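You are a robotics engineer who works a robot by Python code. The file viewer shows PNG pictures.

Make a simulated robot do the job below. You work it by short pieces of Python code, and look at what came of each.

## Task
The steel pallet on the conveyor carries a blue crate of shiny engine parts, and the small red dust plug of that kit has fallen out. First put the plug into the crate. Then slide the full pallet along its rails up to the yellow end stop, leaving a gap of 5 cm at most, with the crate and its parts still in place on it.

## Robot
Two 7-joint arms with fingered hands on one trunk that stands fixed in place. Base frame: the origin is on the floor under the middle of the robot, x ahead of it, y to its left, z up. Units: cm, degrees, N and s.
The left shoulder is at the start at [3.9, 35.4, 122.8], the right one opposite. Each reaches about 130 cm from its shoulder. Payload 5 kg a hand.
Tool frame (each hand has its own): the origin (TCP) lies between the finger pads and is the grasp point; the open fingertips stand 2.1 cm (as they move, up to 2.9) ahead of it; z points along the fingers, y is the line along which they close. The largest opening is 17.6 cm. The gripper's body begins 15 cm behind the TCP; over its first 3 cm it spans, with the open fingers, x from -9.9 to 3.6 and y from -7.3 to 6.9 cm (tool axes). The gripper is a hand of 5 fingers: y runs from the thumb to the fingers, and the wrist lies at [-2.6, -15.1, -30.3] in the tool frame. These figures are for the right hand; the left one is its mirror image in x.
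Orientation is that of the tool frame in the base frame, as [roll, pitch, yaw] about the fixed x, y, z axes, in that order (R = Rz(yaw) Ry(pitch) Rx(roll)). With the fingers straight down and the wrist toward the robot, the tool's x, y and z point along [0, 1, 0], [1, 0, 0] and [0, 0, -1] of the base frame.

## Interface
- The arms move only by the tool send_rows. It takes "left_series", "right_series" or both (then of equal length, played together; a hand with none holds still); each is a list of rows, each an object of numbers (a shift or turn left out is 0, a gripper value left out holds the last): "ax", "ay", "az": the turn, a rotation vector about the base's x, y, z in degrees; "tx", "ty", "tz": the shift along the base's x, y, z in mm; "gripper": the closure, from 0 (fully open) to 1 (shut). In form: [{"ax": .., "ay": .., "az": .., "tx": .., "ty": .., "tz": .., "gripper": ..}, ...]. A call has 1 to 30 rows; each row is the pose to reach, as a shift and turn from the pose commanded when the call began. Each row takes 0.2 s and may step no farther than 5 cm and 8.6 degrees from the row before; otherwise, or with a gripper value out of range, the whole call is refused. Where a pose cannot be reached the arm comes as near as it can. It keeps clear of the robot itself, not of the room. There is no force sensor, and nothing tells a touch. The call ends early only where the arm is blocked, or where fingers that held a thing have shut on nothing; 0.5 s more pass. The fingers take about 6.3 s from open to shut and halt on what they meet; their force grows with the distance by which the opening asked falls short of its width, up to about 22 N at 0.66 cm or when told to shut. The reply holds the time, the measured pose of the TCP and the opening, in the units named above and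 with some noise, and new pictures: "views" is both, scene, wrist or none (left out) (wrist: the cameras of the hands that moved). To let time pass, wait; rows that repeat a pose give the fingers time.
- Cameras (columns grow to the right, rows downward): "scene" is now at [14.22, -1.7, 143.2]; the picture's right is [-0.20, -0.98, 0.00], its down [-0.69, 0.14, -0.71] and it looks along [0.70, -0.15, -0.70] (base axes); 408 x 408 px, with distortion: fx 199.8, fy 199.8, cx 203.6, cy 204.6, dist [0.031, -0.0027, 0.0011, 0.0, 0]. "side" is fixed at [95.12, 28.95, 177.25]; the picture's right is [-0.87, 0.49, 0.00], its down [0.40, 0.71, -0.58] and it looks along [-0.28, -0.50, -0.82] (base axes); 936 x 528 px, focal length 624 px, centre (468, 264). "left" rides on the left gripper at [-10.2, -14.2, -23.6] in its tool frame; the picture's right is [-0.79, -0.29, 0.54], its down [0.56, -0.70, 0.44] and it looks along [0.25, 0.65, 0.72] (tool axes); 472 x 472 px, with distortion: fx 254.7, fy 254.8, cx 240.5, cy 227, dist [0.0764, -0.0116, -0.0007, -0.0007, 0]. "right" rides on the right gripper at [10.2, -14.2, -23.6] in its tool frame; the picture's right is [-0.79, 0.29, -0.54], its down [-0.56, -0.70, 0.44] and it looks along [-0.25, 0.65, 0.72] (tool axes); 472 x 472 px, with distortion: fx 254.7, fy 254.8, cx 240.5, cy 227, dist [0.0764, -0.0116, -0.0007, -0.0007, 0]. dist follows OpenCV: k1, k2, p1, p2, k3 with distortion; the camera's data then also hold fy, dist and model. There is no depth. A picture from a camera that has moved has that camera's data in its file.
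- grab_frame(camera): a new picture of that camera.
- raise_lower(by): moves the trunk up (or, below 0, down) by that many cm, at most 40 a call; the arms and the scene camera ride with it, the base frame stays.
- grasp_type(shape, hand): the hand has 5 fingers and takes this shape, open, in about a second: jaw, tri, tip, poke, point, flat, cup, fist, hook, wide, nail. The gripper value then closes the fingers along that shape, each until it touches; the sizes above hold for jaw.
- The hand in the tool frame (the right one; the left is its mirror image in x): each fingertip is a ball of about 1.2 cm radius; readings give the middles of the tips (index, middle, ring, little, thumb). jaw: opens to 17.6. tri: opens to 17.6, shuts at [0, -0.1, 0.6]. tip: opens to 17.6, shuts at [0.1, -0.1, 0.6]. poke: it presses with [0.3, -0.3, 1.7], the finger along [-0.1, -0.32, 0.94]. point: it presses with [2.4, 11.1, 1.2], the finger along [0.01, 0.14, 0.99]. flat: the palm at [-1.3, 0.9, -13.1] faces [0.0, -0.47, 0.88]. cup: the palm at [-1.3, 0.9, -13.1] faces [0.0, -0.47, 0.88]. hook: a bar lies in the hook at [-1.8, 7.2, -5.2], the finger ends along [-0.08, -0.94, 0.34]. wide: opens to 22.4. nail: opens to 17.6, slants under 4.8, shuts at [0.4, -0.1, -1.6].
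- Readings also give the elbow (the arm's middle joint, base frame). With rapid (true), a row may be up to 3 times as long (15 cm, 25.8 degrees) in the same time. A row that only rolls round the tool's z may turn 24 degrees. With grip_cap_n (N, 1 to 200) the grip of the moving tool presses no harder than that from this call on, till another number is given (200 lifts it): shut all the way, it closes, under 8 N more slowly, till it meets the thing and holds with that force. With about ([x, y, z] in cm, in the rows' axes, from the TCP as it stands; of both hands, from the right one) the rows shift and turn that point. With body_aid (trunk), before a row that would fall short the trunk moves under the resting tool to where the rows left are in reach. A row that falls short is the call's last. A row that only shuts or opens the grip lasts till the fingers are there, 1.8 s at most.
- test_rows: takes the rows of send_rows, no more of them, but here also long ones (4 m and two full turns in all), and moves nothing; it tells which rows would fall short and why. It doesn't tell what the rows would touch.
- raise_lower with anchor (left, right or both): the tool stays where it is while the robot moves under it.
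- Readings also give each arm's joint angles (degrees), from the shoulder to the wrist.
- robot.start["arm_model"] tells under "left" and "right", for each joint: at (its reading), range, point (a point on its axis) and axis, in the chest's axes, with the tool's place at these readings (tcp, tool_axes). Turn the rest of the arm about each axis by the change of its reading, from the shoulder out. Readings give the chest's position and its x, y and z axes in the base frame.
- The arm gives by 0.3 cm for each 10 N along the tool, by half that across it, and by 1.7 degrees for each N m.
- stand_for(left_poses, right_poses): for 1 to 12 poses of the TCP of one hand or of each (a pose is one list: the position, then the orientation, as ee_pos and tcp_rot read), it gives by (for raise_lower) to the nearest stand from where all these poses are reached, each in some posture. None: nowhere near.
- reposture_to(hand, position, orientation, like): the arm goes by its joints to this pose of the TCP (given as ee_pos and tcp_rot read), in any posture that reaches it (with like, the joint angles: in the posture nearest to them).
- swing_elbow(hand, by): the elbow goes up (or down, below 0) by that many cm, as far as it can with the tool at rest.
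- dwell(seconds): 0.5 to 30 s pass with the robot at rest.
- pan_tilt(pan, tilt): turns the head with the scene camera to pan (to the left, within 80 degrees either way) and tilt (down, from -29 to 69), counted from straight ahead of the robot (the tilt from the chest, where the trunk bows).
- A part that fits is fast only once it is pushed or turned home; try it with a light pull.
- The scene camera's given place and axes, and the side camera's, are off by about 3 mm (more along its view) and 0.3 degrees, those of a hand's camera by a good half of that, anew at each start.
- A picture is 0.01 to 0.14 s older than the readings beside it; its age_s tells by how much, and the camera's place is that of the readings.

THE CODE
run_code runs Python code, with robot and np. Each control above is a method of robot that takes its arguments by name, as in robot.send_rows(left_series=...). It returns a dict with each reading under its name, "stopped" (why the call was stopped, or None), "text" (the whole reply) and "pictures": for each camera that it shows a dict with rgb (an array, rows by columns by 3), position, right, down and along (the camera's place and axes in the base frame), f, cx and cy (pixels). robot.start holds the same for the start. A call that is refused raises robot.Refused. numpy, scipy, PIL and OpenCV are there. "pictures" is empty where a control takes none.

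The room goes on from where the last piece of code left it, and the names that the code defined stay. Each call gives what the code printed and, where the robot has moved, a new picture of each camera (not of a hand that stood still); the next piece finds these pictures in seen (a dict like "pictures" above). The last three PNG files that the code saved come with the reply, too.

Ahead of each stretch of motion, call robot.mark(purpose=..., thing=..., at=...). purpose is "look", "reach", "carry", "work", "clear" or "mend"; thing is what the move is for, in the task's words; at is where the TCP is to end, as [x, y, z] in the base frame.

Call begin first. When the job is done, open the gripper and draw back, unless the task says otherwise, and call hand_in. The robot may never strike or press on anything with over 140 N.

Request:
begin()

```text
The code runs in /workdir/runs/start0.
time: 0.0
left_ee_pos: [78.59, 23.72, 118.42]
left_tcp_rot: [180.0, 0.0, 90.1]
left_width: 17.56
left_shape: jaw
left_fingertips: [[-1.15, 10.07, 0.5], [1.95, 9.95, 0.66], [4.76, 10.05, 0.04], [7.55, 9.82, -3.21], [-0.02, -10.13, 0.36]]
left_joint angles: [83.1, 27.2, -40.1, 105.4, 50.0, -116.7, 48.9]
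left_elbow: [49.16, 55.94, 116.73]
right_ee_pos: [73.45, -53.93, 113.42]
right_tcp_rot: [-179.9, 0.1, 90.0]
right_width: 17.56
right_shape: jaw
right_fingertips: [[1.11, 10.03, 0.58], [-1.91, 9.98, 0.65], [-4.78, 10.05, 0.1], [-7.5, 9.73, -3.23], [0.04, -10.04, 0.41]]
right_joint angles: [64.7, 56.2, -21.0, 111.0, 62.2, -105.2, 29.9]
right_elbow: [30.64, -75.95, 111.92]
trunk travel left (down, up): [-38.8, 41.3]
chest position: [3.68, -0.0, 122.92]
chest axes: [[0.9958, 0.0, -0.0911], [0.0, 1.0, 0.0], [0.0911, 0.0, 0.9958]]
head pan, tilt: [-11.8, 43.6]
at 0 s; pictures: scene, right, left, side
```

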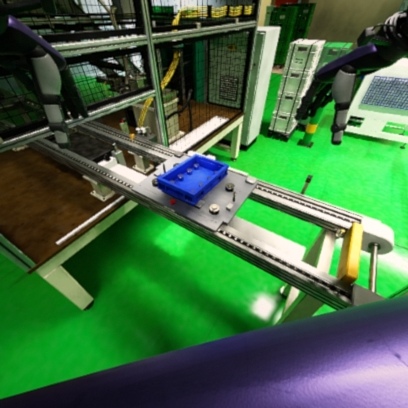

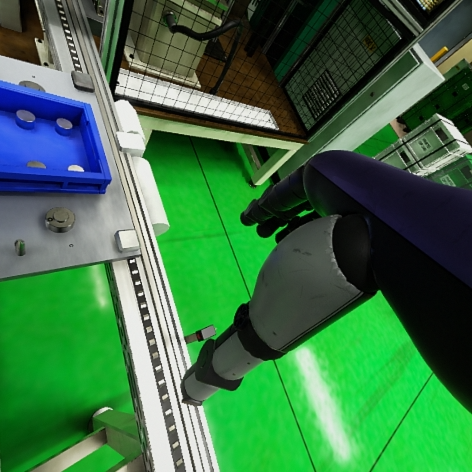

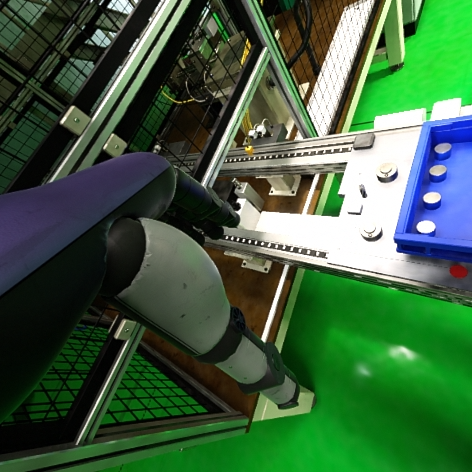

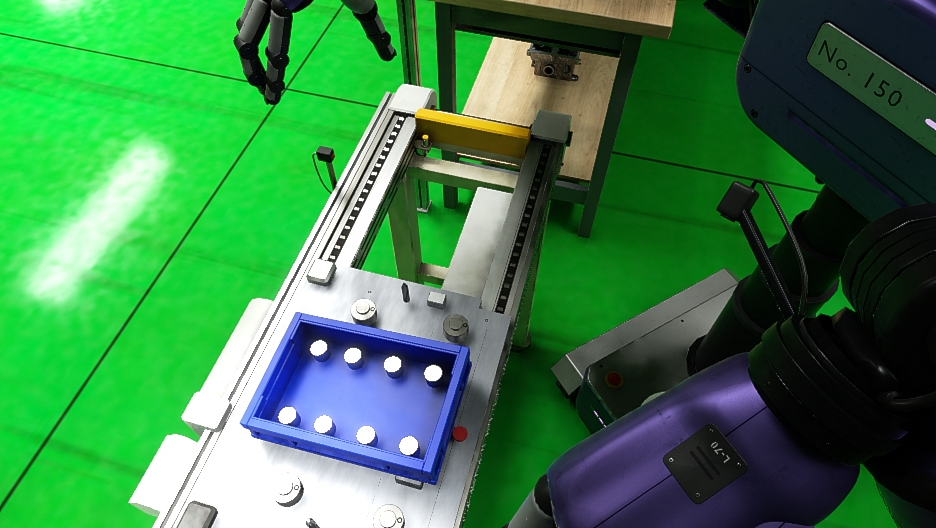

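```python
import cv2, os
from PIL import Image
S=robot.start
print(S.keys())
P0=S['pictures']
for k,v in P0.items():
    print(k,{a:(b if a!='rgb' else b.shape) for a,b in v.items()})
print(S['arm_model'])
def crop(p,box,sc,name):
    im=p['rgb'] if isinstance(p,dict) else p
    x0,y0,x1,y1=box
    c=cv2.resize(np.ascontiguousarray(im[y0:y1,x0:x1]),None,fx=sc,fy=sc,interpolation=cv2.INTER_CUBIC)
    Image.fromarray(c).save(name)
crop(P0['scene'],(110,120,408,340),4,'a.png')
crop(P0['side'],(150,230,560,528),3,'b.png')
crop(P0['left'],(300,90,472,320),5,'c.png')
```

```text
dict_keys(['stopped', 'text', 'time', 'left_ee_pos', 'left_tcp_rot', 'left_width', 'left_shape', 'left_fingertips', 'left_joint angles', 'left_elbow', 'right_ee_pos', 'right_tcp_rot', 'right_width', 'right_shape', 'right_fingertips', 'right_joint angles', 'right_elbow', 'trunk travel left (down, up)', 'chest position', 'chest axes', 'head pan, tilt', 'pictures', 'arm_model'])
scene {'position': array([ 14.22,  -1.7 , 143.2 ]), 'right': array([-0.205 , -0.9788,  0.003 ]), 'down': array([-0.6857,  0.1415, -0.714 ]), 'along': array([ 0.6984, -0.1484, -0.7002]), 'f': 199.8, 'cx': 203.6, 'cy': 204.6, 'fy': 199.8, 'dist': array([ 0.031 , -0.0027,  0.0011,  0.    ,  0.    ]), 'model': 'radial', 'age_s': 0.022, 'rgb': (408, 408, 3)}
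right {'position': array([ 59.14, -43.51, 137.03]), 'right': array([ 0.2892, -0.7899,  0.5407]), 'down': array([-0.7028, -0.5587, -0.4404]), 'along': array([ 0.65  , -0.2526, -0.7167]), 'f': 254.7, 'cx': 240.5, 'cy': 227.0, 'fy': 254.8, 'dist': array([ 0.0764, -0.0116, -0.0007, -0.0007,  0.    ]), 'model': 'radial', 'age_s': 0.024, 'rgb': (472, 472, 3)}
left {'position': array([ 64.49,  13.33, 142.04]), 'right': array([-0.2861, -0.7911, -0.5407]), 'down': array([-0.7038,  0.5564, -0.4417]), 'along': array([ 0.6502,  0.2541, -0.7159]), 'f': 254.7, 'cx': 240.5, 'cy': 227.0, 'fy': 254.8, 'dist': array([ 0.0764, -0.0116, -0.0007, -0.0007,  0.    ]), 'model': 'radial', 'age_s': 0.034, 'rgb': (472, 472, 3)}
side {'position': array([ 95.12,  28.95, 177.25]), 'right': array([-0.8715,  0.4904,  0.    ]), 'down': array([ 0.4007,  0.7121, -0.5764]), 'along': array([-0.2827, -0.5024, -0.8171]), 'f': 623.9, 'cx': 468.0, 'cy': 264.0, 'age_s': 0.054, 'rgb': (528, 936, 3)}
{'left': {'at': [83.12, 27.18, -40.07, 105.43, 50.0, -116.67, 48.86], 'range': [[-66.0, 170.0], [-23.0, 147.0], [-147.0, 147.0], [2.0, 144.0], [-164.0, 164.0], [-115.0, 115.0], [-172.0, 172.0]], 'point': [[0.22, 26.84, -0.07], [0.22, 35.41, -0.07], [13.47, 42.26, -1.47], [45.75, 56.11, -2.07], [51.08, 47.24, 9.06], [54.98, 26.14, 31.89], [58.74, 26.15, 27.87]], 'axis': [[0.0, -1.0, 0.0], [0.1055, 0.0, 0.9944], [-0.8846, -0.4568, 0.0938], [0.2797, -0.6808, -0.677], [-0.1244, 0.6735, -0.7287], [-0.5494, -0.6583, -0.5146], [-0.6825, -0.0018, 0.7309]], 'slides': [False, False, False, False, False, False, False], 'tcp': [73.16, 23.57, 3.37], 'tool_axes': [[-0.0015, 1.0, 0.001], [0.9945, 0.0014, 0.1052], [0.1052, 0.0012, -0.9945]]}, 'right': {'at': [64.74, 56.25, -20.99, 110.98, 62.19, -105.23, 29.94], 'range': [[-66.0, 170.0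], [-23.0, 147.0], [-147.0, 147.0], [2.0, 144.0], [-164.0, 164.0], [-115.0, 115.0], [-172.0, 172.0]], 'point': [[0.22, -26.84, -0.07], [0.22, -35.41, -0.07], [7.8, -47.86, -3.51], [27.89, -76.18, -8.87], [36.87, -71.65, 2.52], [50.43, -56.5, 26.36], [54.18, -56.51, 22.34]], 'axis': [[0.0, -1.0, 0.0], [-0.4136, 0.0, -0.9105], [0.5059, -0.8314, -0.2298], [-0.5586, -0.5188, 0.6472], [0.4326, 0.4835, 0.761], [0.3654, -0.8657, 0.3423], [0.6816, -0.0017, -0.7317]], 'slides': [False, False, False, False, False, False, False], 'tcp': [68.56, -53.94, -2.18], 'tool_axes': [[-0.0002, 1.0, -0.0025], [0.9946, 0.0005, 0.104], [0.104, -0.0024, -0.9946]]}}
at 0 s; pictures: a.png, b.png, c.png
```

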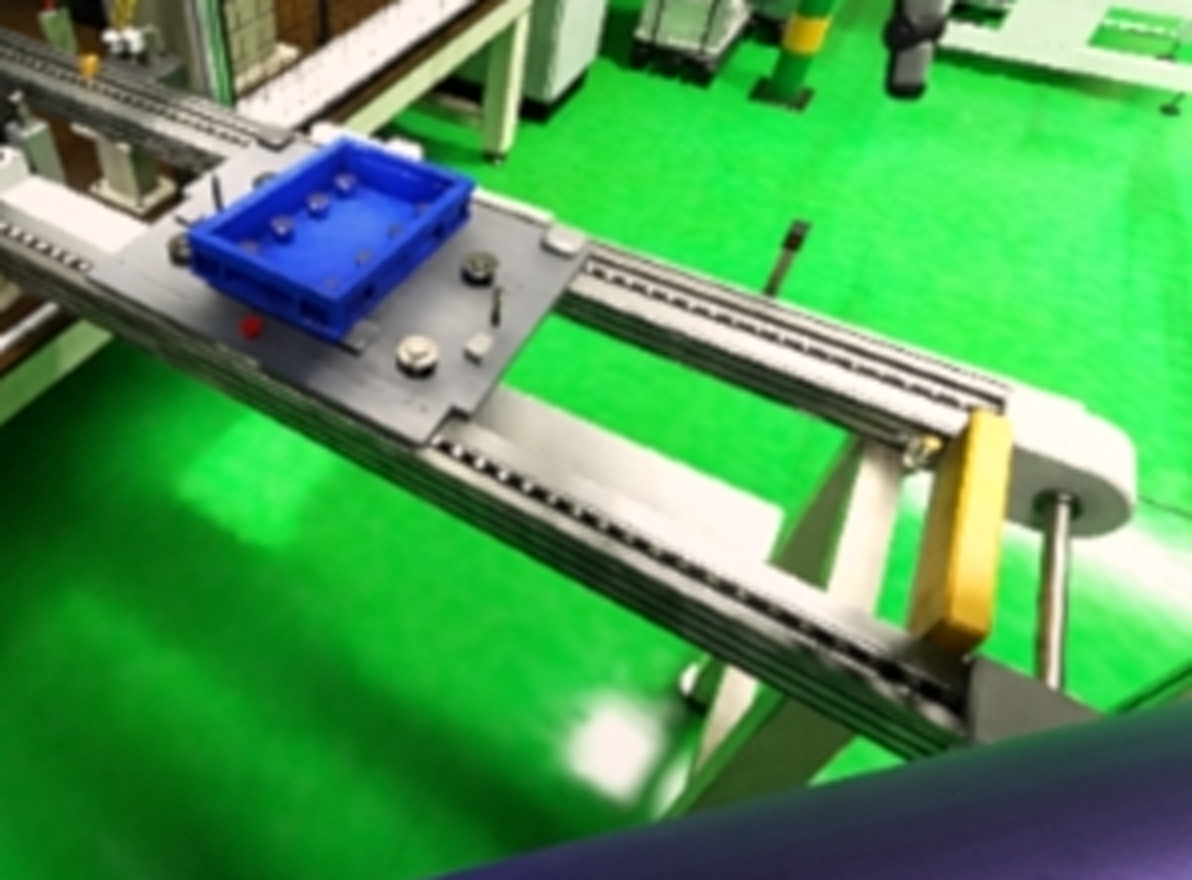

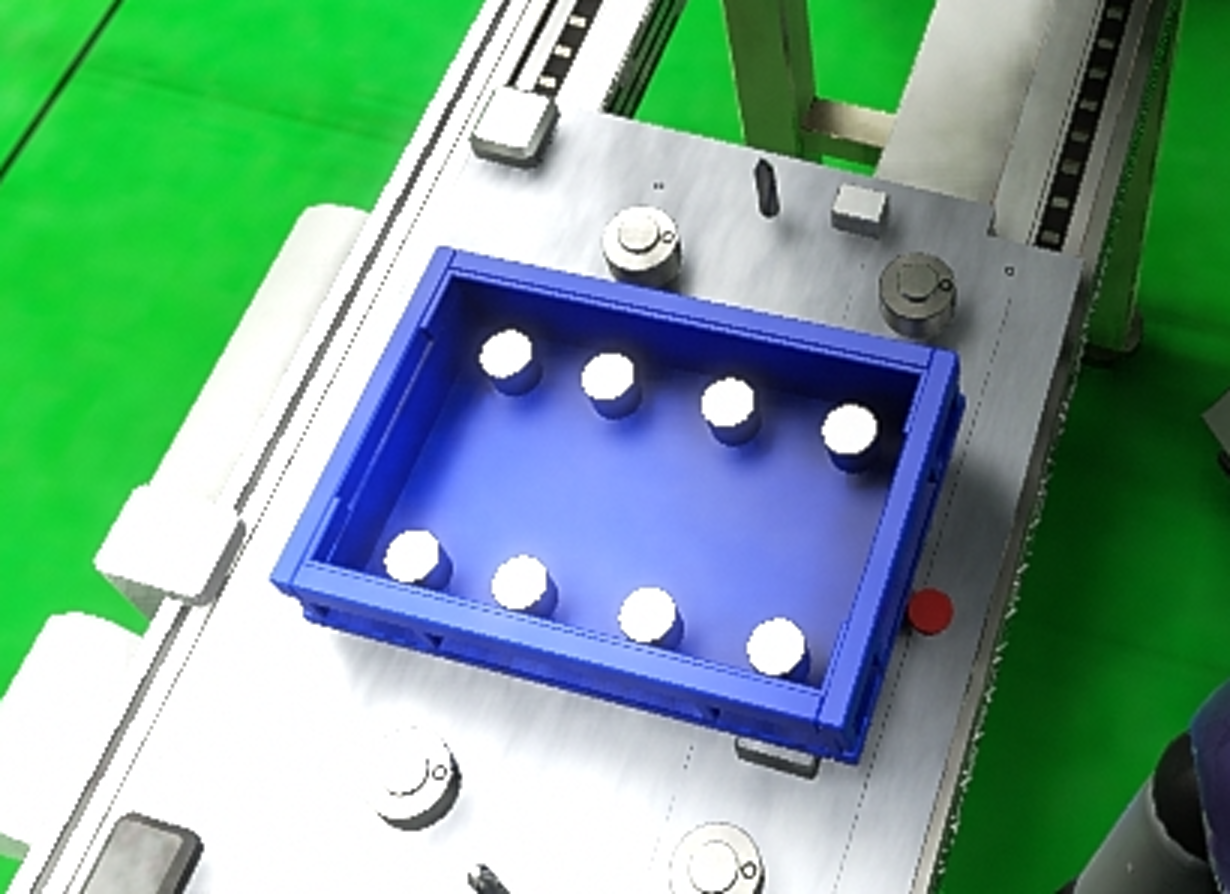

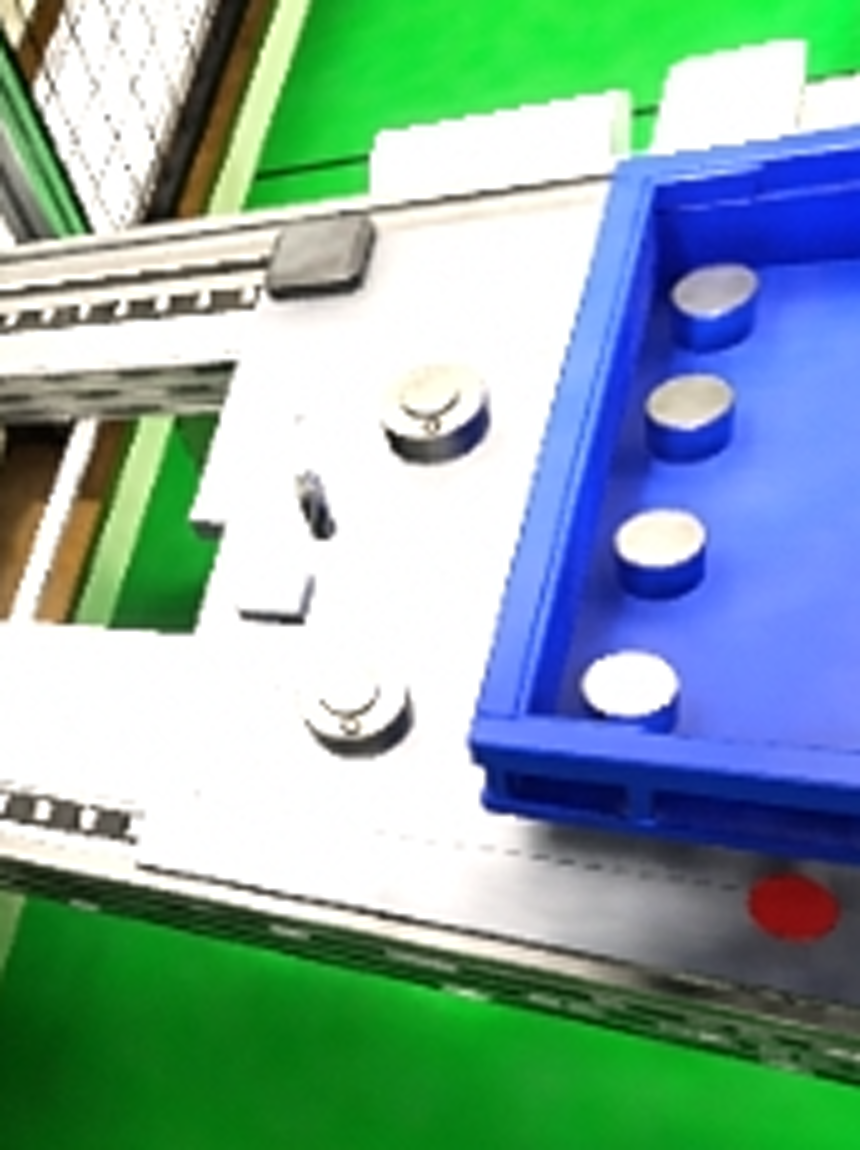

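```python
from scipy.spatial.transform import Rotation as Rot
def Kof(p): return np.array([[p['f'],0,p['cx']],[0,p.get('fy',p['f']),p['cy']],[0,0,1.]])
def ray(p,uv):
    d=np.array(p.get('dist',np.zeros(5)),float)
    n=cv2.undistortPoints(np.array([[uv]],float),Kof(p),d)[0,0]
    v=p['right']*n[0]+p['down']*n[1]+p['along']
    return np.array(p['position'],float),v/np.linalg.norm(v)
def proj(p,X):
    X=np.atleast_2d(np.array(X,float))-p['position']
    c=np.stack([X@p['right'],X@p['down'],X@p['along']],1)
    uv,_=cv2.projectPoints(c,np.zeros(3),np.zeros(3),Kof(p),np.array(p.get('dist',np.zeros(5)),float))
    return uv[:,0]
def tri(*obs):
    A=np.zeros((3,3));b=np.zeros(3);R=[]
    for p,uv in obs:
        o,v=ray(p,uv);M=np.eye(3)-np.outer(v,v);A+=M;b+=M@o;R.append((o,M))
    X=np.linalg.solve(A,b)
    return X.round(2),[round(float(np.linalg.norm(M@(X-o))),2) for o,M in R]
def onz(p,uv,z):
    o,v=ray(p,uv);return (o+v*(z-o[2])/v[2]).round(2)
def red(p):
    im=p['rgb'].astype(int)
    m=((im[...,0]>110)&(im[...,0]>2*im[...,1])&(im[...,0]>1.8*im[...,2])).astype(np.uint8)
    n,l,st,c=cv2.connectedComponentsWithStats(m)
    return [(st[i].tolist(),c[i].round(1).tolist()) for i in range(1,n) if st[i,4]>4]
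for k in P0: print(k,red(P0[k]))
sc,sd,lf,rt=P0['scene'],P0['side'],P0['left'],P0['right']
A=lambda x,y:(110+(x+.5)/4-.5,120+(y+.5)/4-.5)
B=lambda x,y:(150+(x+.5)/3-.5,230+(y+.5)/3-.5)
C=lambda x,y:(300+(x+.5)/5-.5,90+(y+.5)/5-.5)
print('plug',tri((sc,A(251,324)),(sd,B(931,611)),(lf,C(793,906))))
print('crate near-left',tri((sc,A(186,234)),(sd,B(848,732)),(lf,C(470,738))))
print('crate far-left',tri((sc,A(343,137)),(sd,B(272,577)),(lf,C(617,160))))
print('crate near-right',tri((sc,A(335,303)),(sd,B(957,352))))
print('crate far-right',tri((sc,A(474,181)),(sd,B(440,248))))
print('boss NL',tri((sd,B(713,862)),(lf,C(349,686))))
print('boss FL',tri((sd,B(408,768)),(lf,C(431,390))))
print('boss NR',tri((sd,B(915,280)),(sc,A(417,350))))
print('boss FR',tri((sd,B(638,232)),(sc,A(480,263))))
print('pallet NR',tri((sd,B(1083,258)),(sc,A(420,445))))
print('pallet NL',tri((lf,C(138,862)),(sc,A(88,277))))
print('pin L top',tri((sd,B(480,868)),(lf,C(308,474)),(sc,A(214,175))))
print('pin L base',tri((lf,C(323,530)),(sc,A(220,208))))
print('pin R top',tri((sd,B(763,160)),(sc,A(499,288))))
print('pin R base',tri((sd,B(769,210)),(sc,A(495,324))))
crop(sd,(430,400,490,460),14,'a.png')
crop(sc,(155,185,195,220),20,'b.png')
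crop(rt,(0,50,200,320),4,'c.png')
```

```text
scene []
right []
left [([451, 267, 16, 11, 131], [457.9, 271.6])]
side []
plug (array([79.2 , -1.42, 83.03]), [0.21, 0.23, 0.42])
crate near-left (array([86.72,  4.02, 90.68]), [0.1, 0.01, 0.1])
crate far-left (array([107.78, -17.07,  88.11]), [0.1, 0.31, 0.23])
crate near-right (array([ 72.76, -10.23,  90.59]), [0.27, 0.27])
crate far-right (array([ 93.89, -30.97,  88.35]), [0.11, 0.11])
boss NL (array([94.38,  4.81, 84.36]), [0.34, 0.34])
boss FL (array([105.49,  -6.53,  84.39]), [0.19, 0.19])
boss NR (array([ 70.94, -18.36,  84.14]), [0.26, 0.26])
boss FR (array([ 83.43, -29.05,  84.14]), [0.25, 0.25])
pallet NR (array([ 60.83, -16.24,  81.37]), [0.23, 0.23])
pallet NL (array([93.74, 17.06, 80.98]), [0.29, 0.29])
pin L top (array([103.79,   0.36,  86.8 ]), [0.28, 0.33, 0.09])
pin L base (array([103.91,   0.53,  81.62]), [0.27, 0.27])
pin R top (array([ 75.53, -28.36,  86.96]), [0.12, 0.12])
pin R base (array([ 75.61, -28.49,  81.48]), [0.05, 0.05])
at 0 s; pictures: a.png, b.png, c.png
```

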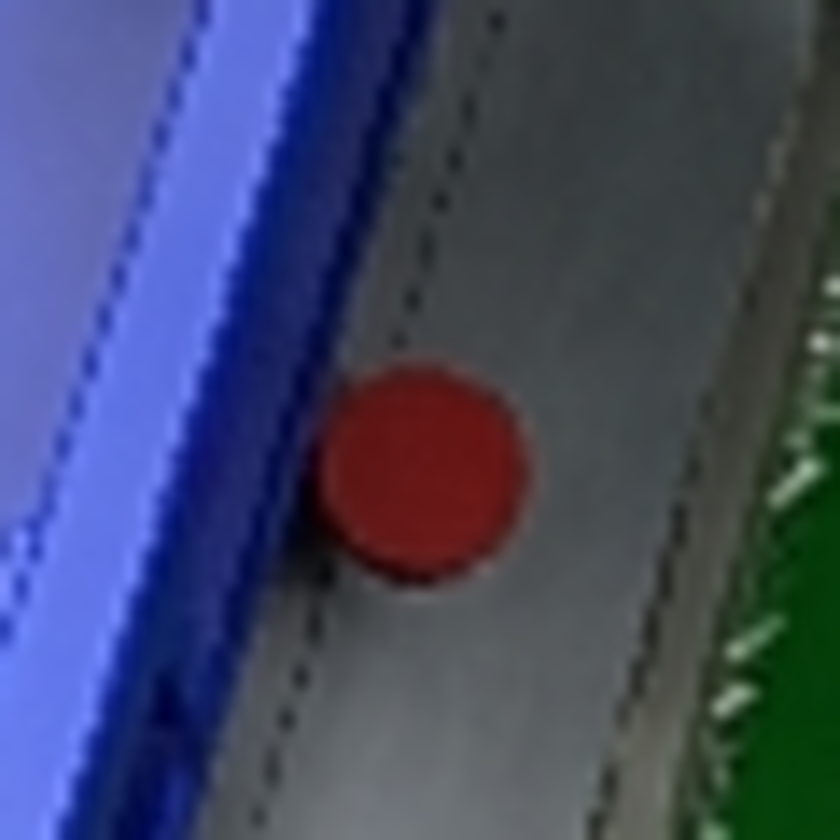

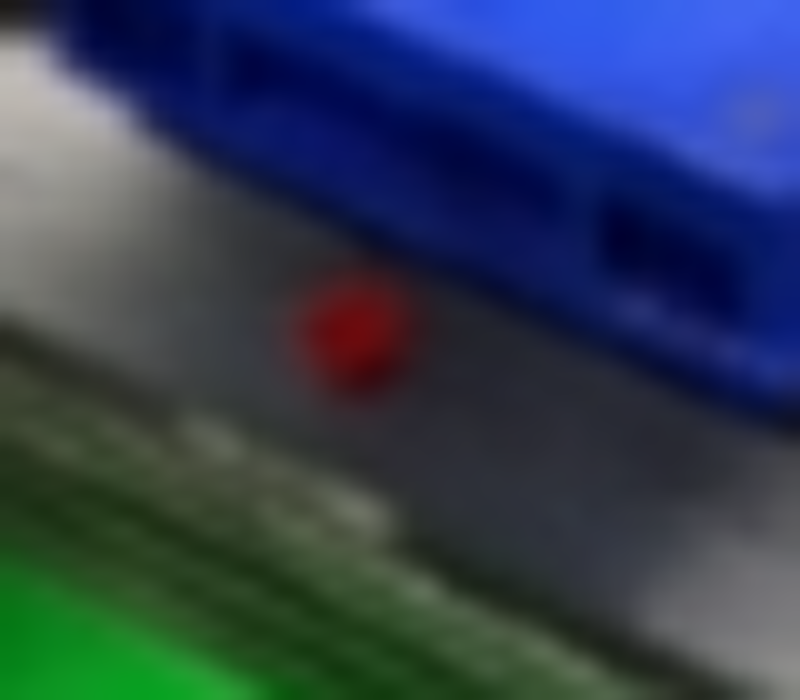

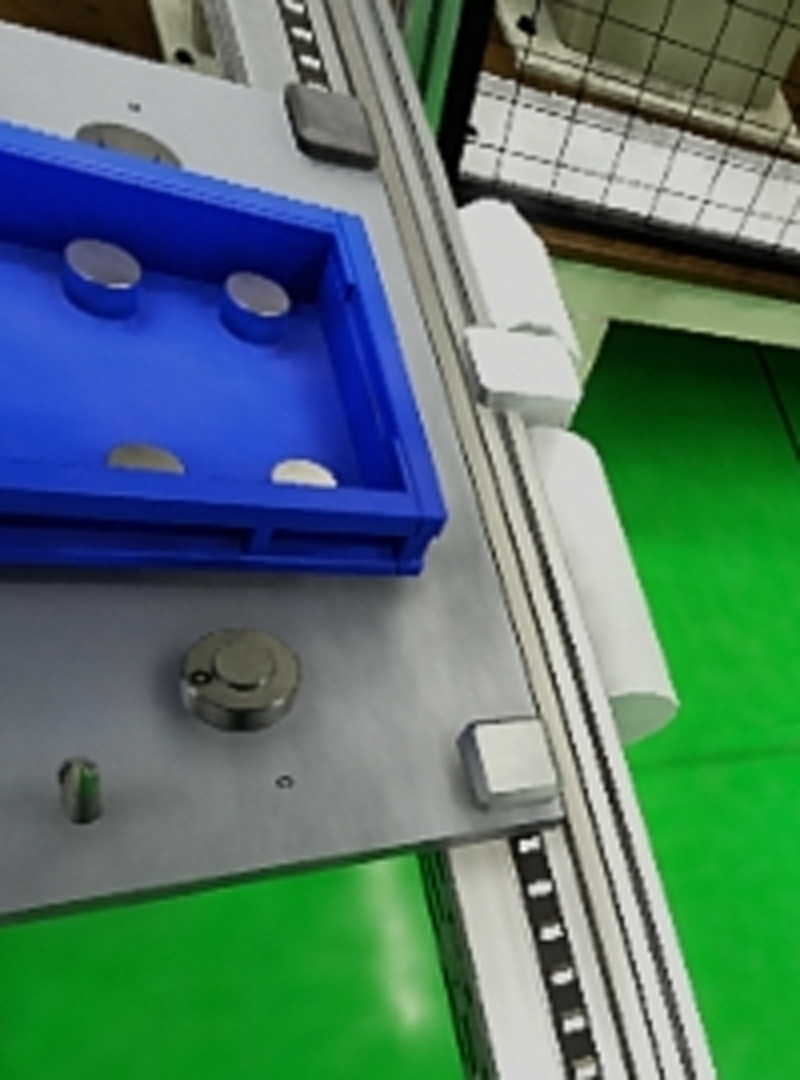

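```python
def avg(cam,n=8):
    ims=[];ps=[]
    for i in range(n):
        r=robot.grab_frame(camera=cam);p=r['pictures'][cam];ims.append(p['rgb'].astype(float));ps.append(p)
    q=dict(p);q['rgb']=np.clip(np.mean(ims,0),0,255).astype(np.uint8);q['f32']=np.mean(ims,0)
    for k in ('position','right','down','along'): q[k]=np.mean([x[k] for x in ps],0)
    return q
Q={k:avg(k) for k in ('scene','side','left','right')}
for k in Q: print(k,Q[k]['position'],Q[k]['along'])
sc,sd,lf,rt=Q['scene'],Q['side'],Q['left'],Q['right']
def gam(p,g=0.6): return (255*(p['f32']/255)**g).astype(np.uint8)
crop(gam(sc),(130,145,260,240),9,'a.png')
crop(sd,(300,70,600,350),4,'b.png')
crop(gam(lf),(385,220,472,305),12,'c.png')
```

```text
scene [ 14.22  -1.7  143.2 ] [ 0.6984 -0.1484 -0.7002]
side [ 95.12  28.95 177.25] [-0.2827 -0.5024 -0.8171]
left [ 64.49  13.33 142.04] [ 0.6502  0.2541 -0.7159]
right [ 59.14 -43.51 137.03] [ 0.65   -0.2526 -0.7167]
at 0 s; pictures: a.png, b.png, c.png
```

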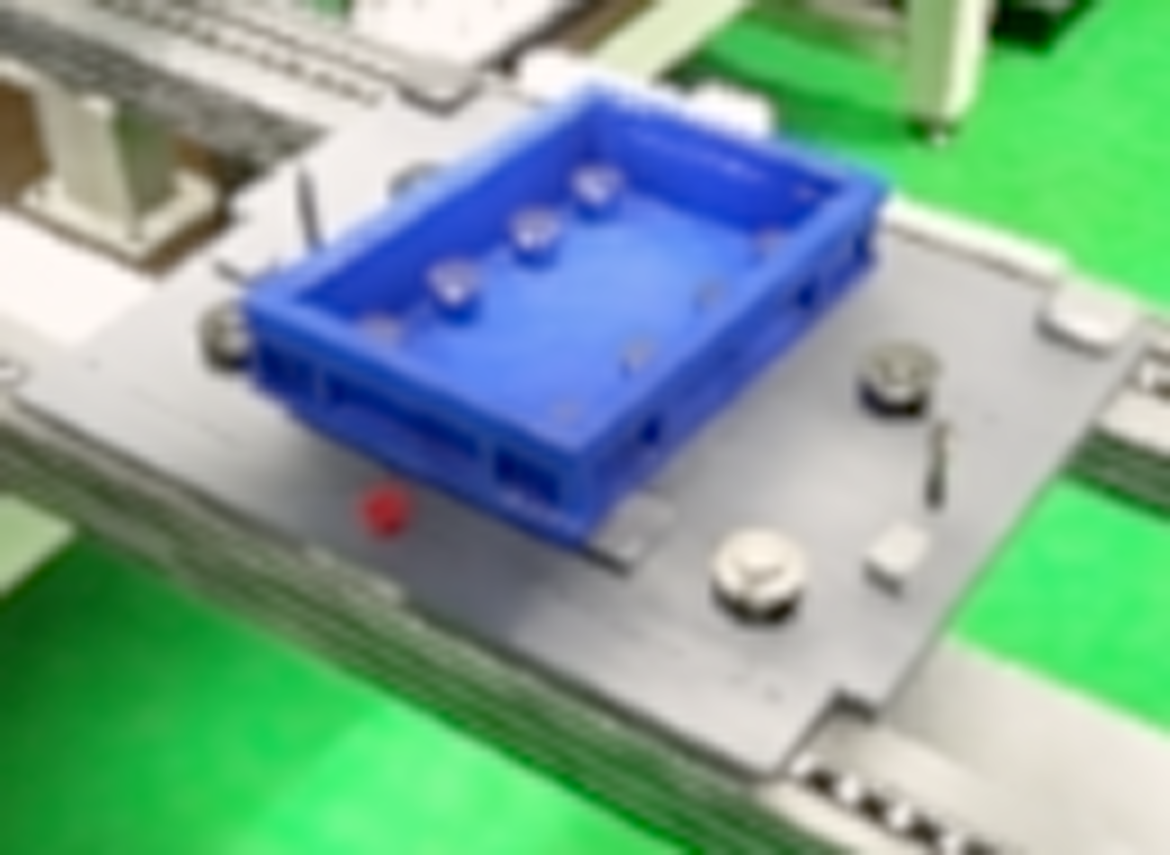

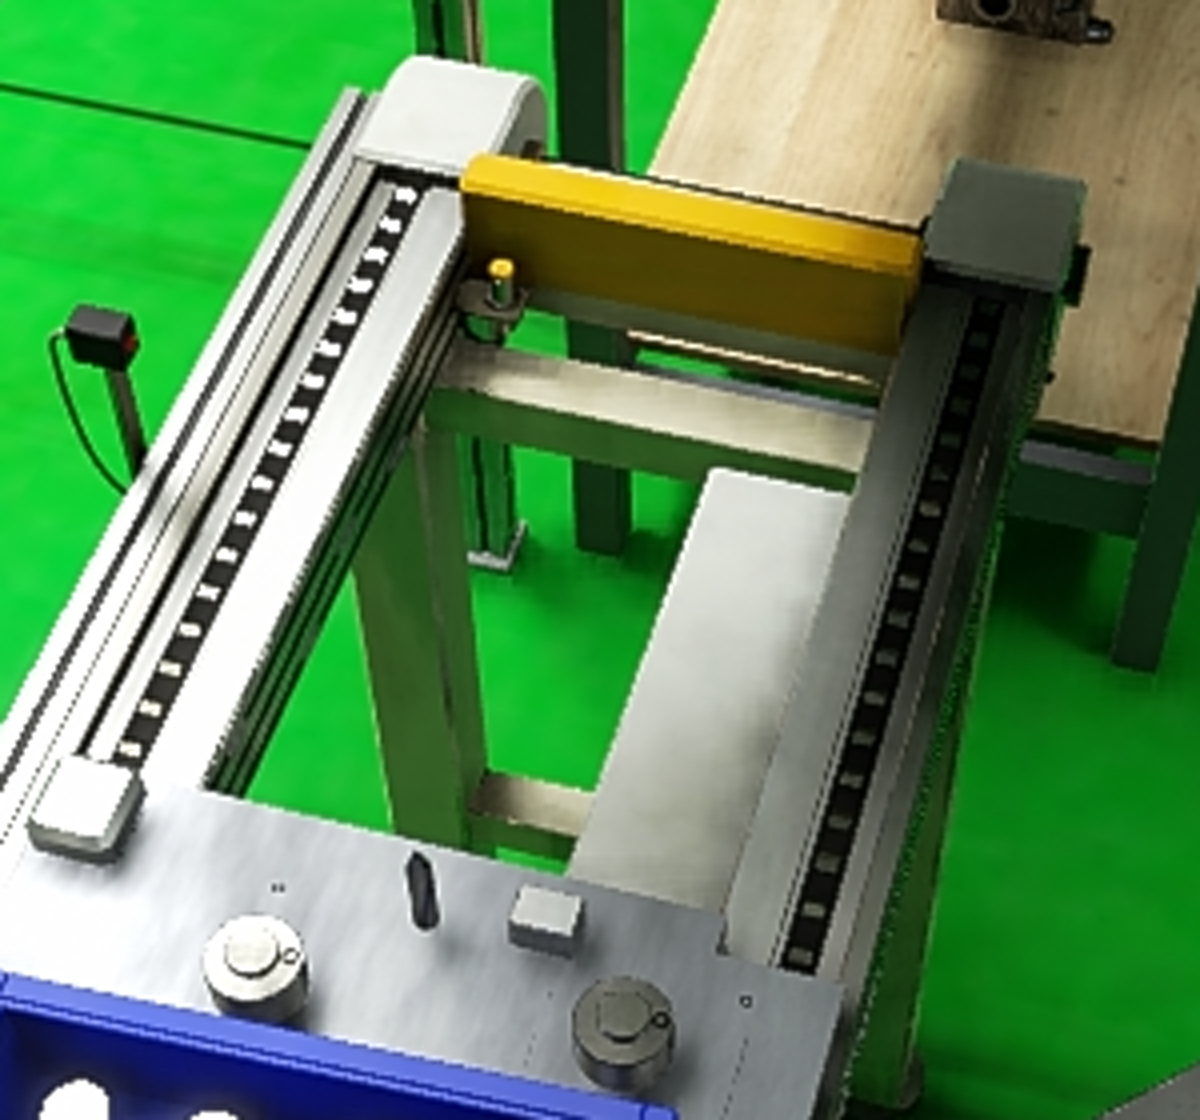

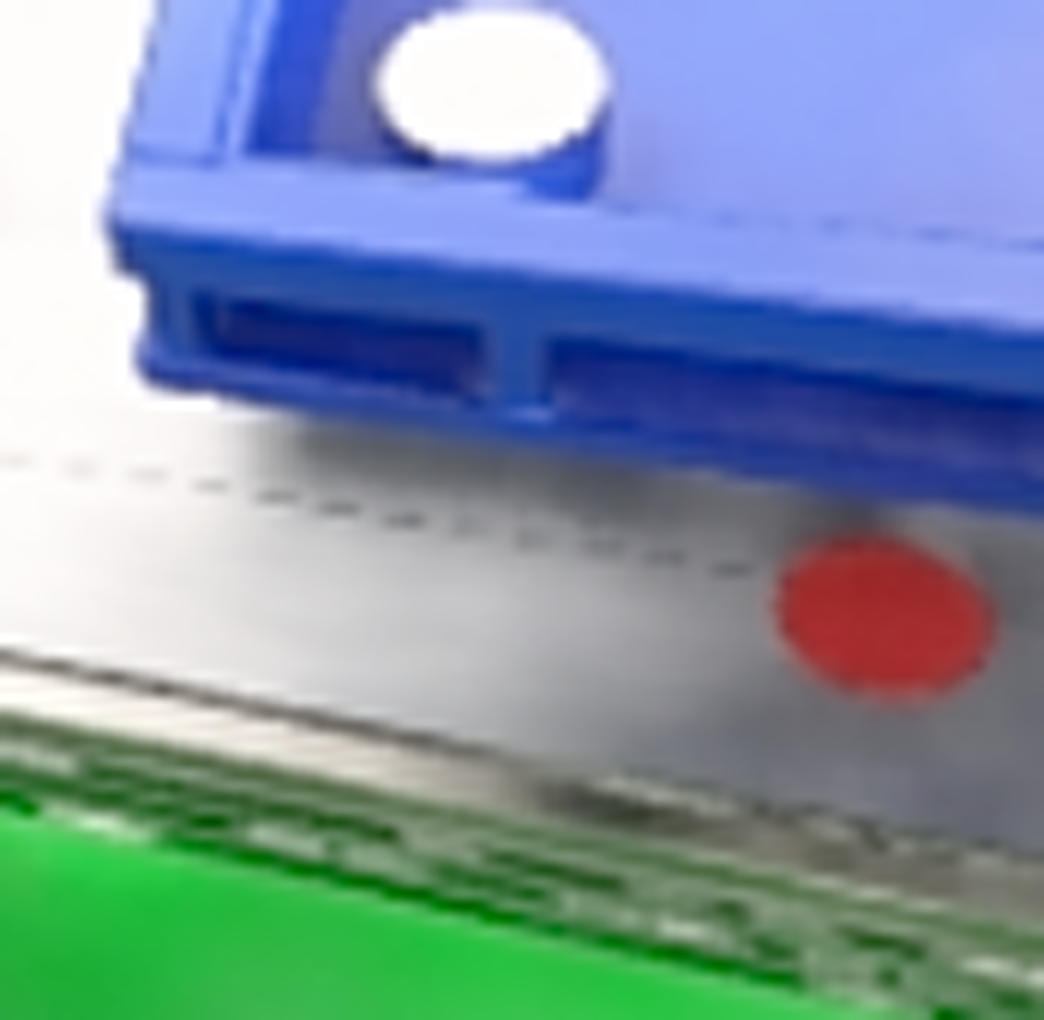

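```python
from scipy.optimize import least_squares
D=lambda x,y:(0+(x+.5)/4-.5,50+(y+.5)/4-.5)   # right crop
E=lambda x,y:(130+(x+.5)/9-.5,145+(y+.5)/9-.5) # scene
F=lambda x,y:(300+(x+.5)/4-.5,70+(y+.5)/4-.5) # side
G=lambda x,y:(385+(x+.5)/12-.5,220+(y+.5)/12-.5) # left
H=lambda x,y:(430+(x+.5)/14-.5,400+(y+.5)/14-.5)
pts={
'plug':dict(scene=(155+352/20-.5,185+325/20-.5),side=H(422,470),left=G(885,616)),
'cNL':dict(scene=E(240,300),side=B(848,732),left=G(105,224)),
'cFL':dict(scene=E(590,82),side=B(272,577),left=C(617,160),right=D(358,214)),
'cNR':dict(scene=E(574,455),side=B(957,352)),
'cFR':dict(scene=E(886,180),side=B(440,248),right=D(446,516)),
'bNL':dict(side=B(713,862),left=C(349,686)),
'bFL':dict(side=B(408,768),left=C(431,390)),
'bNR':dict(side=F(622,1012),scene=E(758,562)),
'bFR':dict(side=F(251,945),scene=E(900,362),right=D(243,660)),
'p1':dict(side=B(411,555),left=C(714,290),right=D(256,293),scene=E(597,178)),
'p2':dict(side=B(519,581),left=C(690,401),right=D(102,263),scene=E(535,225)),
'p3':dict(side=B(647,613),left=C(659,538),scene=E(455,278)),
'p4':dict(side=B(776,645),left=G(492,82)),
'p5':dict(side=B(506,352),scene=E(772,243)),
'hole':dict(side=F(278,887),right=D(284,781)),
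'holeL':dict(left=C(299,418),right=D(134,106)),
'pinL':dict(side=B(480,868),left=C(308,474),scene=E(302,170)),
'pinR':dict(side=F(417,853),scene=E(942,422),right=D(78,765)),
'palNR':dict(side=F(843,986),scene=E(765,778)),
'palNL':dict(left=C(138,862),scene=E(18,397)),
'palNR2':dict(side=F(724,913),scene=E(878,703)),
}
cams=['scene','side','left','right']
def adj(p,d):
    q=dict(p);R=Rot.from_rotvec(np.radians(d[3:])).as_matrix()
    q['position']=p['position']+d[:3]
    for k in('right','down','along'):q[k]=R@p[k]
    return q
names=list(pts)
X0=np.array([tri(*[(Q[c],uv) for c,uv in pts[n].items()])[0] for n in names])
def res(x):
    r=[];cs={c:adj(Q[c],x[6*i:6*i+6]) for i,c in enumerate(cams)}
    X=x[24:].reshape(-1,3)
    for j,n in enumerate(names):
        for c,uv in pts[n].items(): r+=list((proj(cs[c],X[j])[0]-uv)/0.5)
    for i,c in enumerate(cams):
        s=1 if i<2 else .55
        r+=list(x[6*i:6*i+3]/(.25*s))+list(x[6*i+3:6*i+6]/(.25*s))
    return np.array(r)
o=least_squares(res,np.r_[np.zeros(24),X0.ravel()],loss='soft_l1')
print(o.x[:24].reshape(4,6).round(2),o.cost)
DC={c:o.x[6*i:6*i+6] for i,c in enumerate(cams)}
QA={c:adj(Q[c],DC[c]) for c in cams}
XP=dict(zip(names,o.x[24:].reshape(-1,3)))
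# rail direction
for z in (79.5,80.3):
    a=onz(QA['side'],F(129,748),z);b=onz(QA['side'],F(404,194),z);print(a,b,np.degrees(np.arctan2(*(b-a)[1::-1])))
    a=onz(QA['side'],F(802,957),z);b=onz(QA['side'],F(987,311),z);print(a,b,np.degrees(np.arctan2(*(b-a)[1::-1])))
    a=onz(QA['scene'],A(20,236),z);b=onz(QA['scene'],A(930,690),z);print(a,b,np.degrees(np.arctan2(*(b-a)[1::-1])))
ang=np.radians(-134.7);U=np.array([np.cos(ang),np.sin(ang),0]);V=np.array([-U[1],U[0],0]);Z=np.array([0,0,1.])
O=XP['plug']*[1,1,0]
def uvz(X): X=np.array(X)-O;return np.array([X@U,X@V,X@Z]).T.round(2)
def W(u,v,z): return O+u*U+v*V+z*Z
for n in names: print(n,XP[n].round(2),uvz(XP[n]))
print('stop',uvz(tri((QA['side'],F(462,185)),(QA['scene'],A(972,412)))[0]),uvz(tri((QA['side'],F(912,268)),(QA['scene'],A(946,620)))[0]))
def ortho(p,z,u0,u1,v0,v1,s=10):
    uu,vv=np.meshgrid(np.arange(u0,u1,1/s),np.arange(v1,v0,-1/s))
    X=O+uu.reshape(-1,1)*U+vv.reshape(-1,1)*V+z*Z
    m=proj(p,X).reshape(*uu.shape,2).astype(np.float32)
    im=cv2.remap(p['rgb'],m[...,0],m[...,1],cv2.INTER_CUBIC).copy()
    for u in range(int(np.ceil(u0/10))*10,u1,10):
        cv2.line(im,(int((u-u0)*s),0),(int((u-u0)*s),12),(255,0,0),1);cv2.putText(im,str(u),(int((u-u0)*s)+2,22),0,.45,(255,0,0))
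    for v in range(int(np.ceil(v0/10))*10,v1,10):
        cv2.line(im,(0,int((v1-v)*s)),(12,int((v1-v)*s)),(255,0,0),1);cv2.putText(im,str(v),(14,int((v1-v)*s)+4),0,.45,(255,0,0))
    return im
Image.fromarray(np.vstack([ortho(QA[c],81.3,-50,90,-12,42,9) for c in ('side','left')])).save('a.png')
Image.fromarray(np.vstack([ortho(QA[c],81.3,-50,90,-12,42,9) for c in ('scene','right')])).save('b.png')
```

```text
[[-0.14  0.03  0.07  0.03  0.02  0.14]
 [-0.1   0.03 -0.06  0.22  0.28 -0.09]
 [-0.   -0.02  0.   -0.04 -0.01 -0.03]
 [ 0.08  0.   -0.   -0.   -0.06 -0.05]] 13.074689453607
[ 82.72 -44.94  79.5 ] [ 54.04 -73.72  79.5 ] -134.9002859003348
[ 60.47 -19.04  79.5 ] [ 30.07 -49.59  79.5 ] -134.85899344420187
[105.86  26.48  79.5 ] [ 30.99 -49.4   79.5 ] -134.61613352261898
[ 82.82 -44.33  80.3 ] [ 54.37 -72.88  80.3 ] -134.8994811917014
[ 60.75 -18.65  80.3 ] [ 30.6  -48.95  80.3 ] -134.857827141643
[104.7   26.13  80.3 ] [ 30.78 -48.8   80.3 ] -134.6112337976448
plug [78.83 -1.11 83.28] [ 0.    0.   83.28]
cNL [86.23  4.45 91.1 ] [-9.15  1.34 91.1 ]
cFL [107.06 -16.5   88.88] [-8.91 30.89 88.88]
cNR [72.32 -9.88 90.97] [10.81  1.54 90.97]
cFR [ 93.33 -30.42  88.62] [10.64 30.92 88.62]
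bNL [93.86  5.14 85.2 ] [-15.01   6.29  85.2 ]
bFL [104.79  -6.01  85.19] [-14.78  21.9   85.19]
bNR [ 70.38 -17.9   84.64] [17.88  5.8  84.64]
bFR [ 82.86 -28.31  85.2 ] [16.5  21.99 85.2 ]
p1 [100.87 -15.71  85.85] [-5.12 25.93 85.85]
p2 [ 96.59 -11.5   86.34] [-5.1  19.93 86.34]
p3 [91.73 -6.61 86.96] [-5.16 13.04 86.96]
p4 [86.94 -1.87 87.53] [-5.17  6.29 87.53]
p5 [ 92.42 -23.96  86.29] [ 6.68 25.73 86.29]
hole [ 80.12 -32.5   82.04] [21.41 22.99 82.04]
holeL [110.33  -2.2   81.94] [-21.39  23.16  81.94]
pinL [103.26   0.64  87.16] [-18.43  16.13  87.16]
pinR [ 74.98 -27.87  87.18] [21.72 16.08 87.18]
palNR [ 60.41 -15.82  81.62] [23.41 -2.75 81.62]
palNL [93.61 17.21 81.14] [-23.42  -2.39  81.14]
palNR2 [ 63.2  -21.55  81.92] [25.53  3.27 81.92]
stop [66.54 28.89 83.38] [66.87  3.65 83.47]
at 0 s; pictures: a.png, b.png
```

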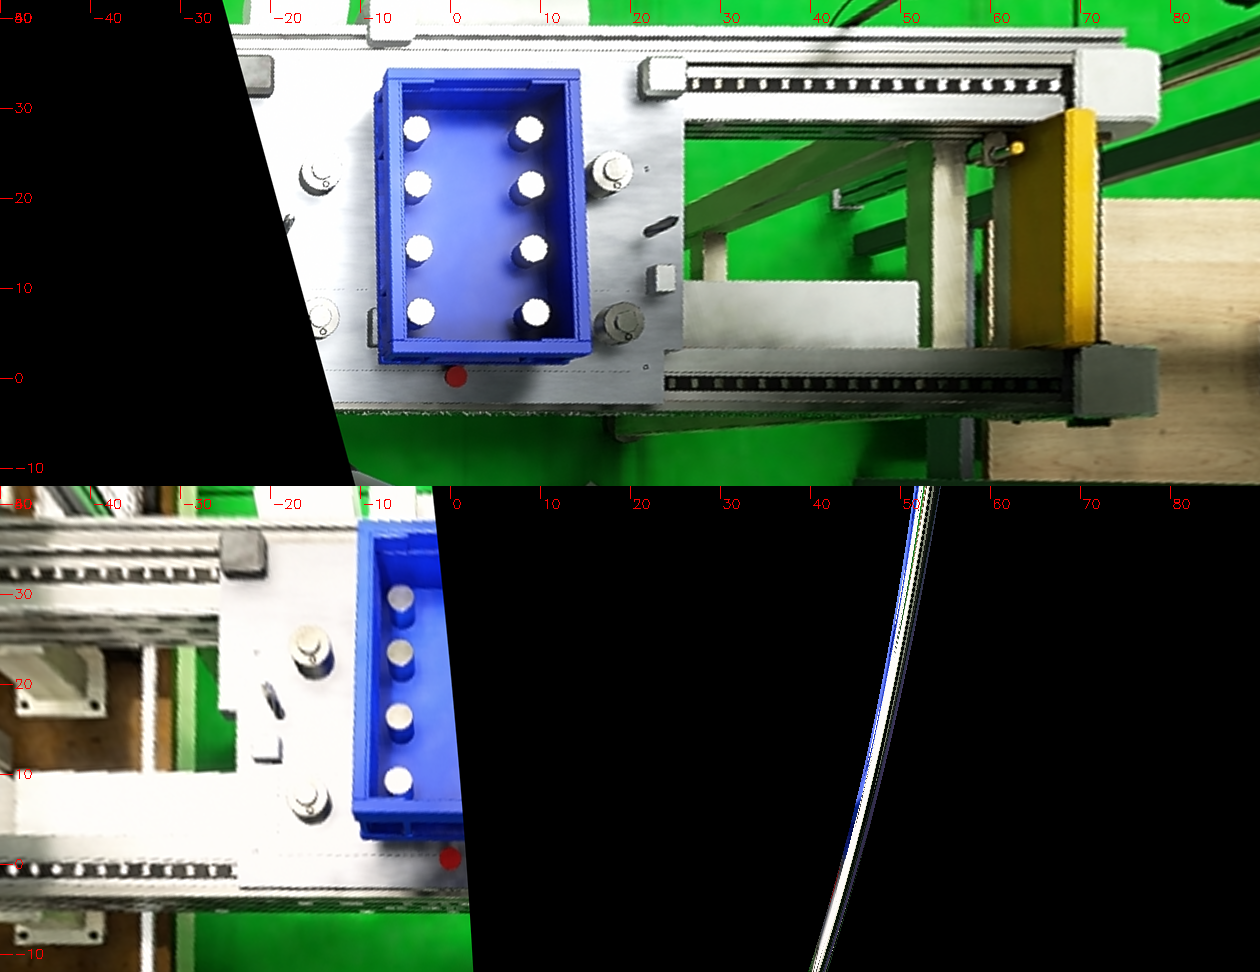

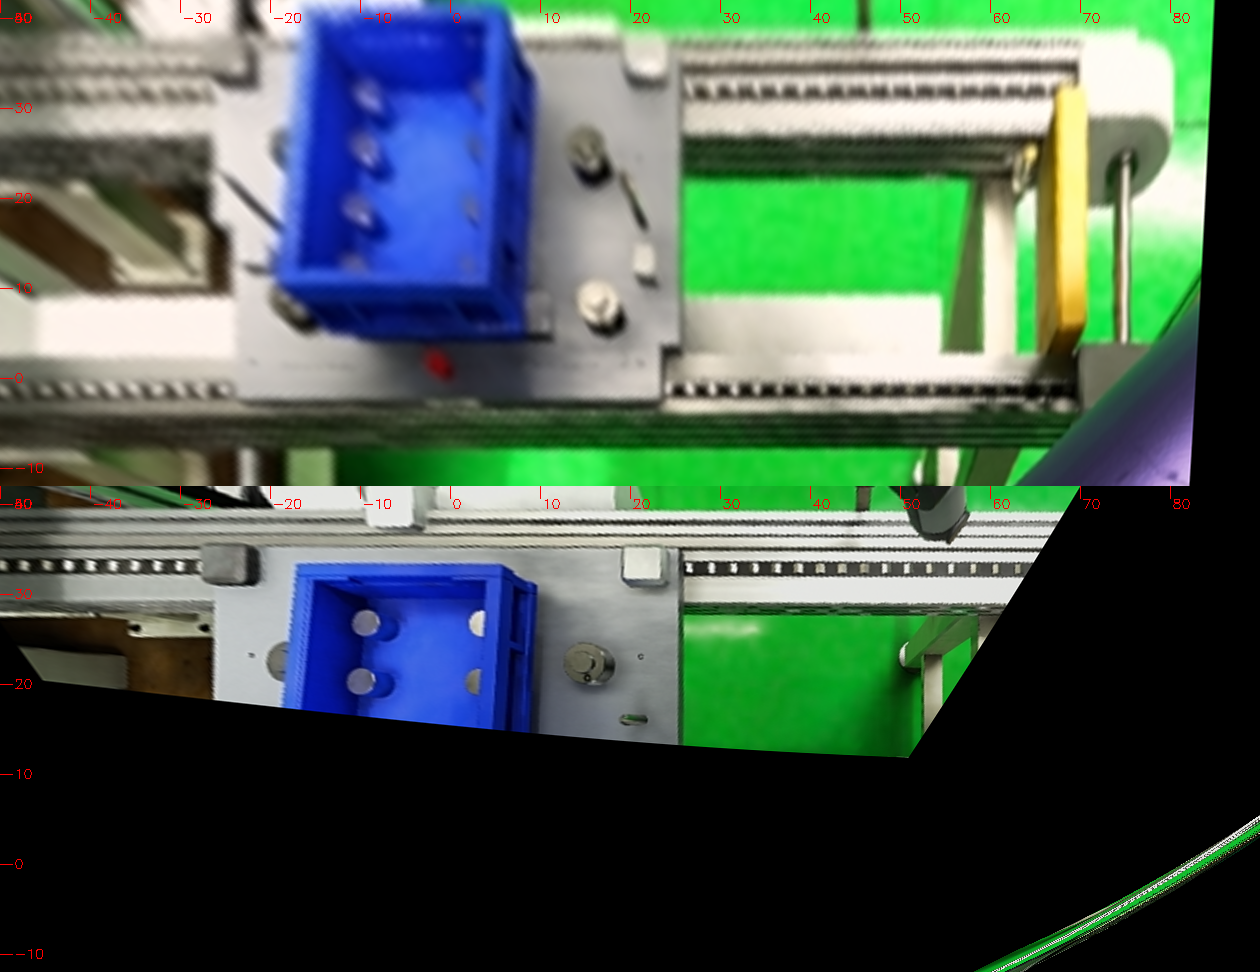

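```python
crop(gam(sc,.7),(0,0,220,240),5,'a.png')
crop(gam(lf,.7),(0,0,472,472),2.3,'b.png')
print('crate low flange NL',uvz(tri((QA['left'],G(140,378)),(QA['scene'],E(252,388)),(QA['side'],B(860,764)))[0]))
print('crate low flange NR',uvz(tri((QA['scene'],E(578,540)),(QA['side'],B(965,400)))[0]))
def Rtool(y,z):
    z=np.array(z,float);z/=np.linalg.norm(z);y=np.array(y,float);y-=z*(y@z);y/=np.linalg.norm(y)
    return Rot.from_matrix(np.stack([np.cross(y,z),y,z],1))
def eul(R): return R.as_euler('xyz',degrees=True).round(1).tolist()
cmd={'left':[np.array(S['left_ee_pos']),Rot.from_euler('xyz',S['left_tcp_rot'],degrees=True)],
     'right':[np.array(S['right_ee_pos']),Rot.from_euler('xyz',S['right_tcp_rot'],degrees=True)]}
def row(h,p,R,g=None):
    d=(np.array(p)-cmd[h][0])*10;a=(R*cmd[h][1].inv()).as_rotvec(degrees=True)
    r=dict(tx=float(d[0]),ty=float(d[1]),tz=float(d[2]),ax=float(a[0]),ay=float(a[1]),az=float(a[2]))
    if g is not None:r['gripper']=float(g)
    return r
def Rg(t): t=np.radians(t);return Rtool(-U,-Z*np.cos(t)+V*np.sin(t))
Rd=Rtool(V,-Z)
seq=[(W(0,-4,94),Rg(22)),(W(0,0,82.5),Rg(22)),(W(0,-4,96),Rg(22)),(W(1,15,97),Rd),(W(1,15,85),Rd),(W(1,15,98),Rd)]
print(robot.test_rows(left_series=[row('left',*s) for s in seq])['text'])
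```

```text
crate low flange NL [-9.03  1.09 85.91]
crate low flange NR [10.81  1.14 85.9 ]
every row is in reach
left fingertips at the last pose, as now bent (base frame): [[95.0, -20.3, 97.5], [97.1, -18.2, 97.4], [99.2, -16.2, 98.2], [100.9, -14.1, 101.4], [81.5, -5.4, 97.7]]
at 0 s; pictures: scene, side, a.png, b.png
```

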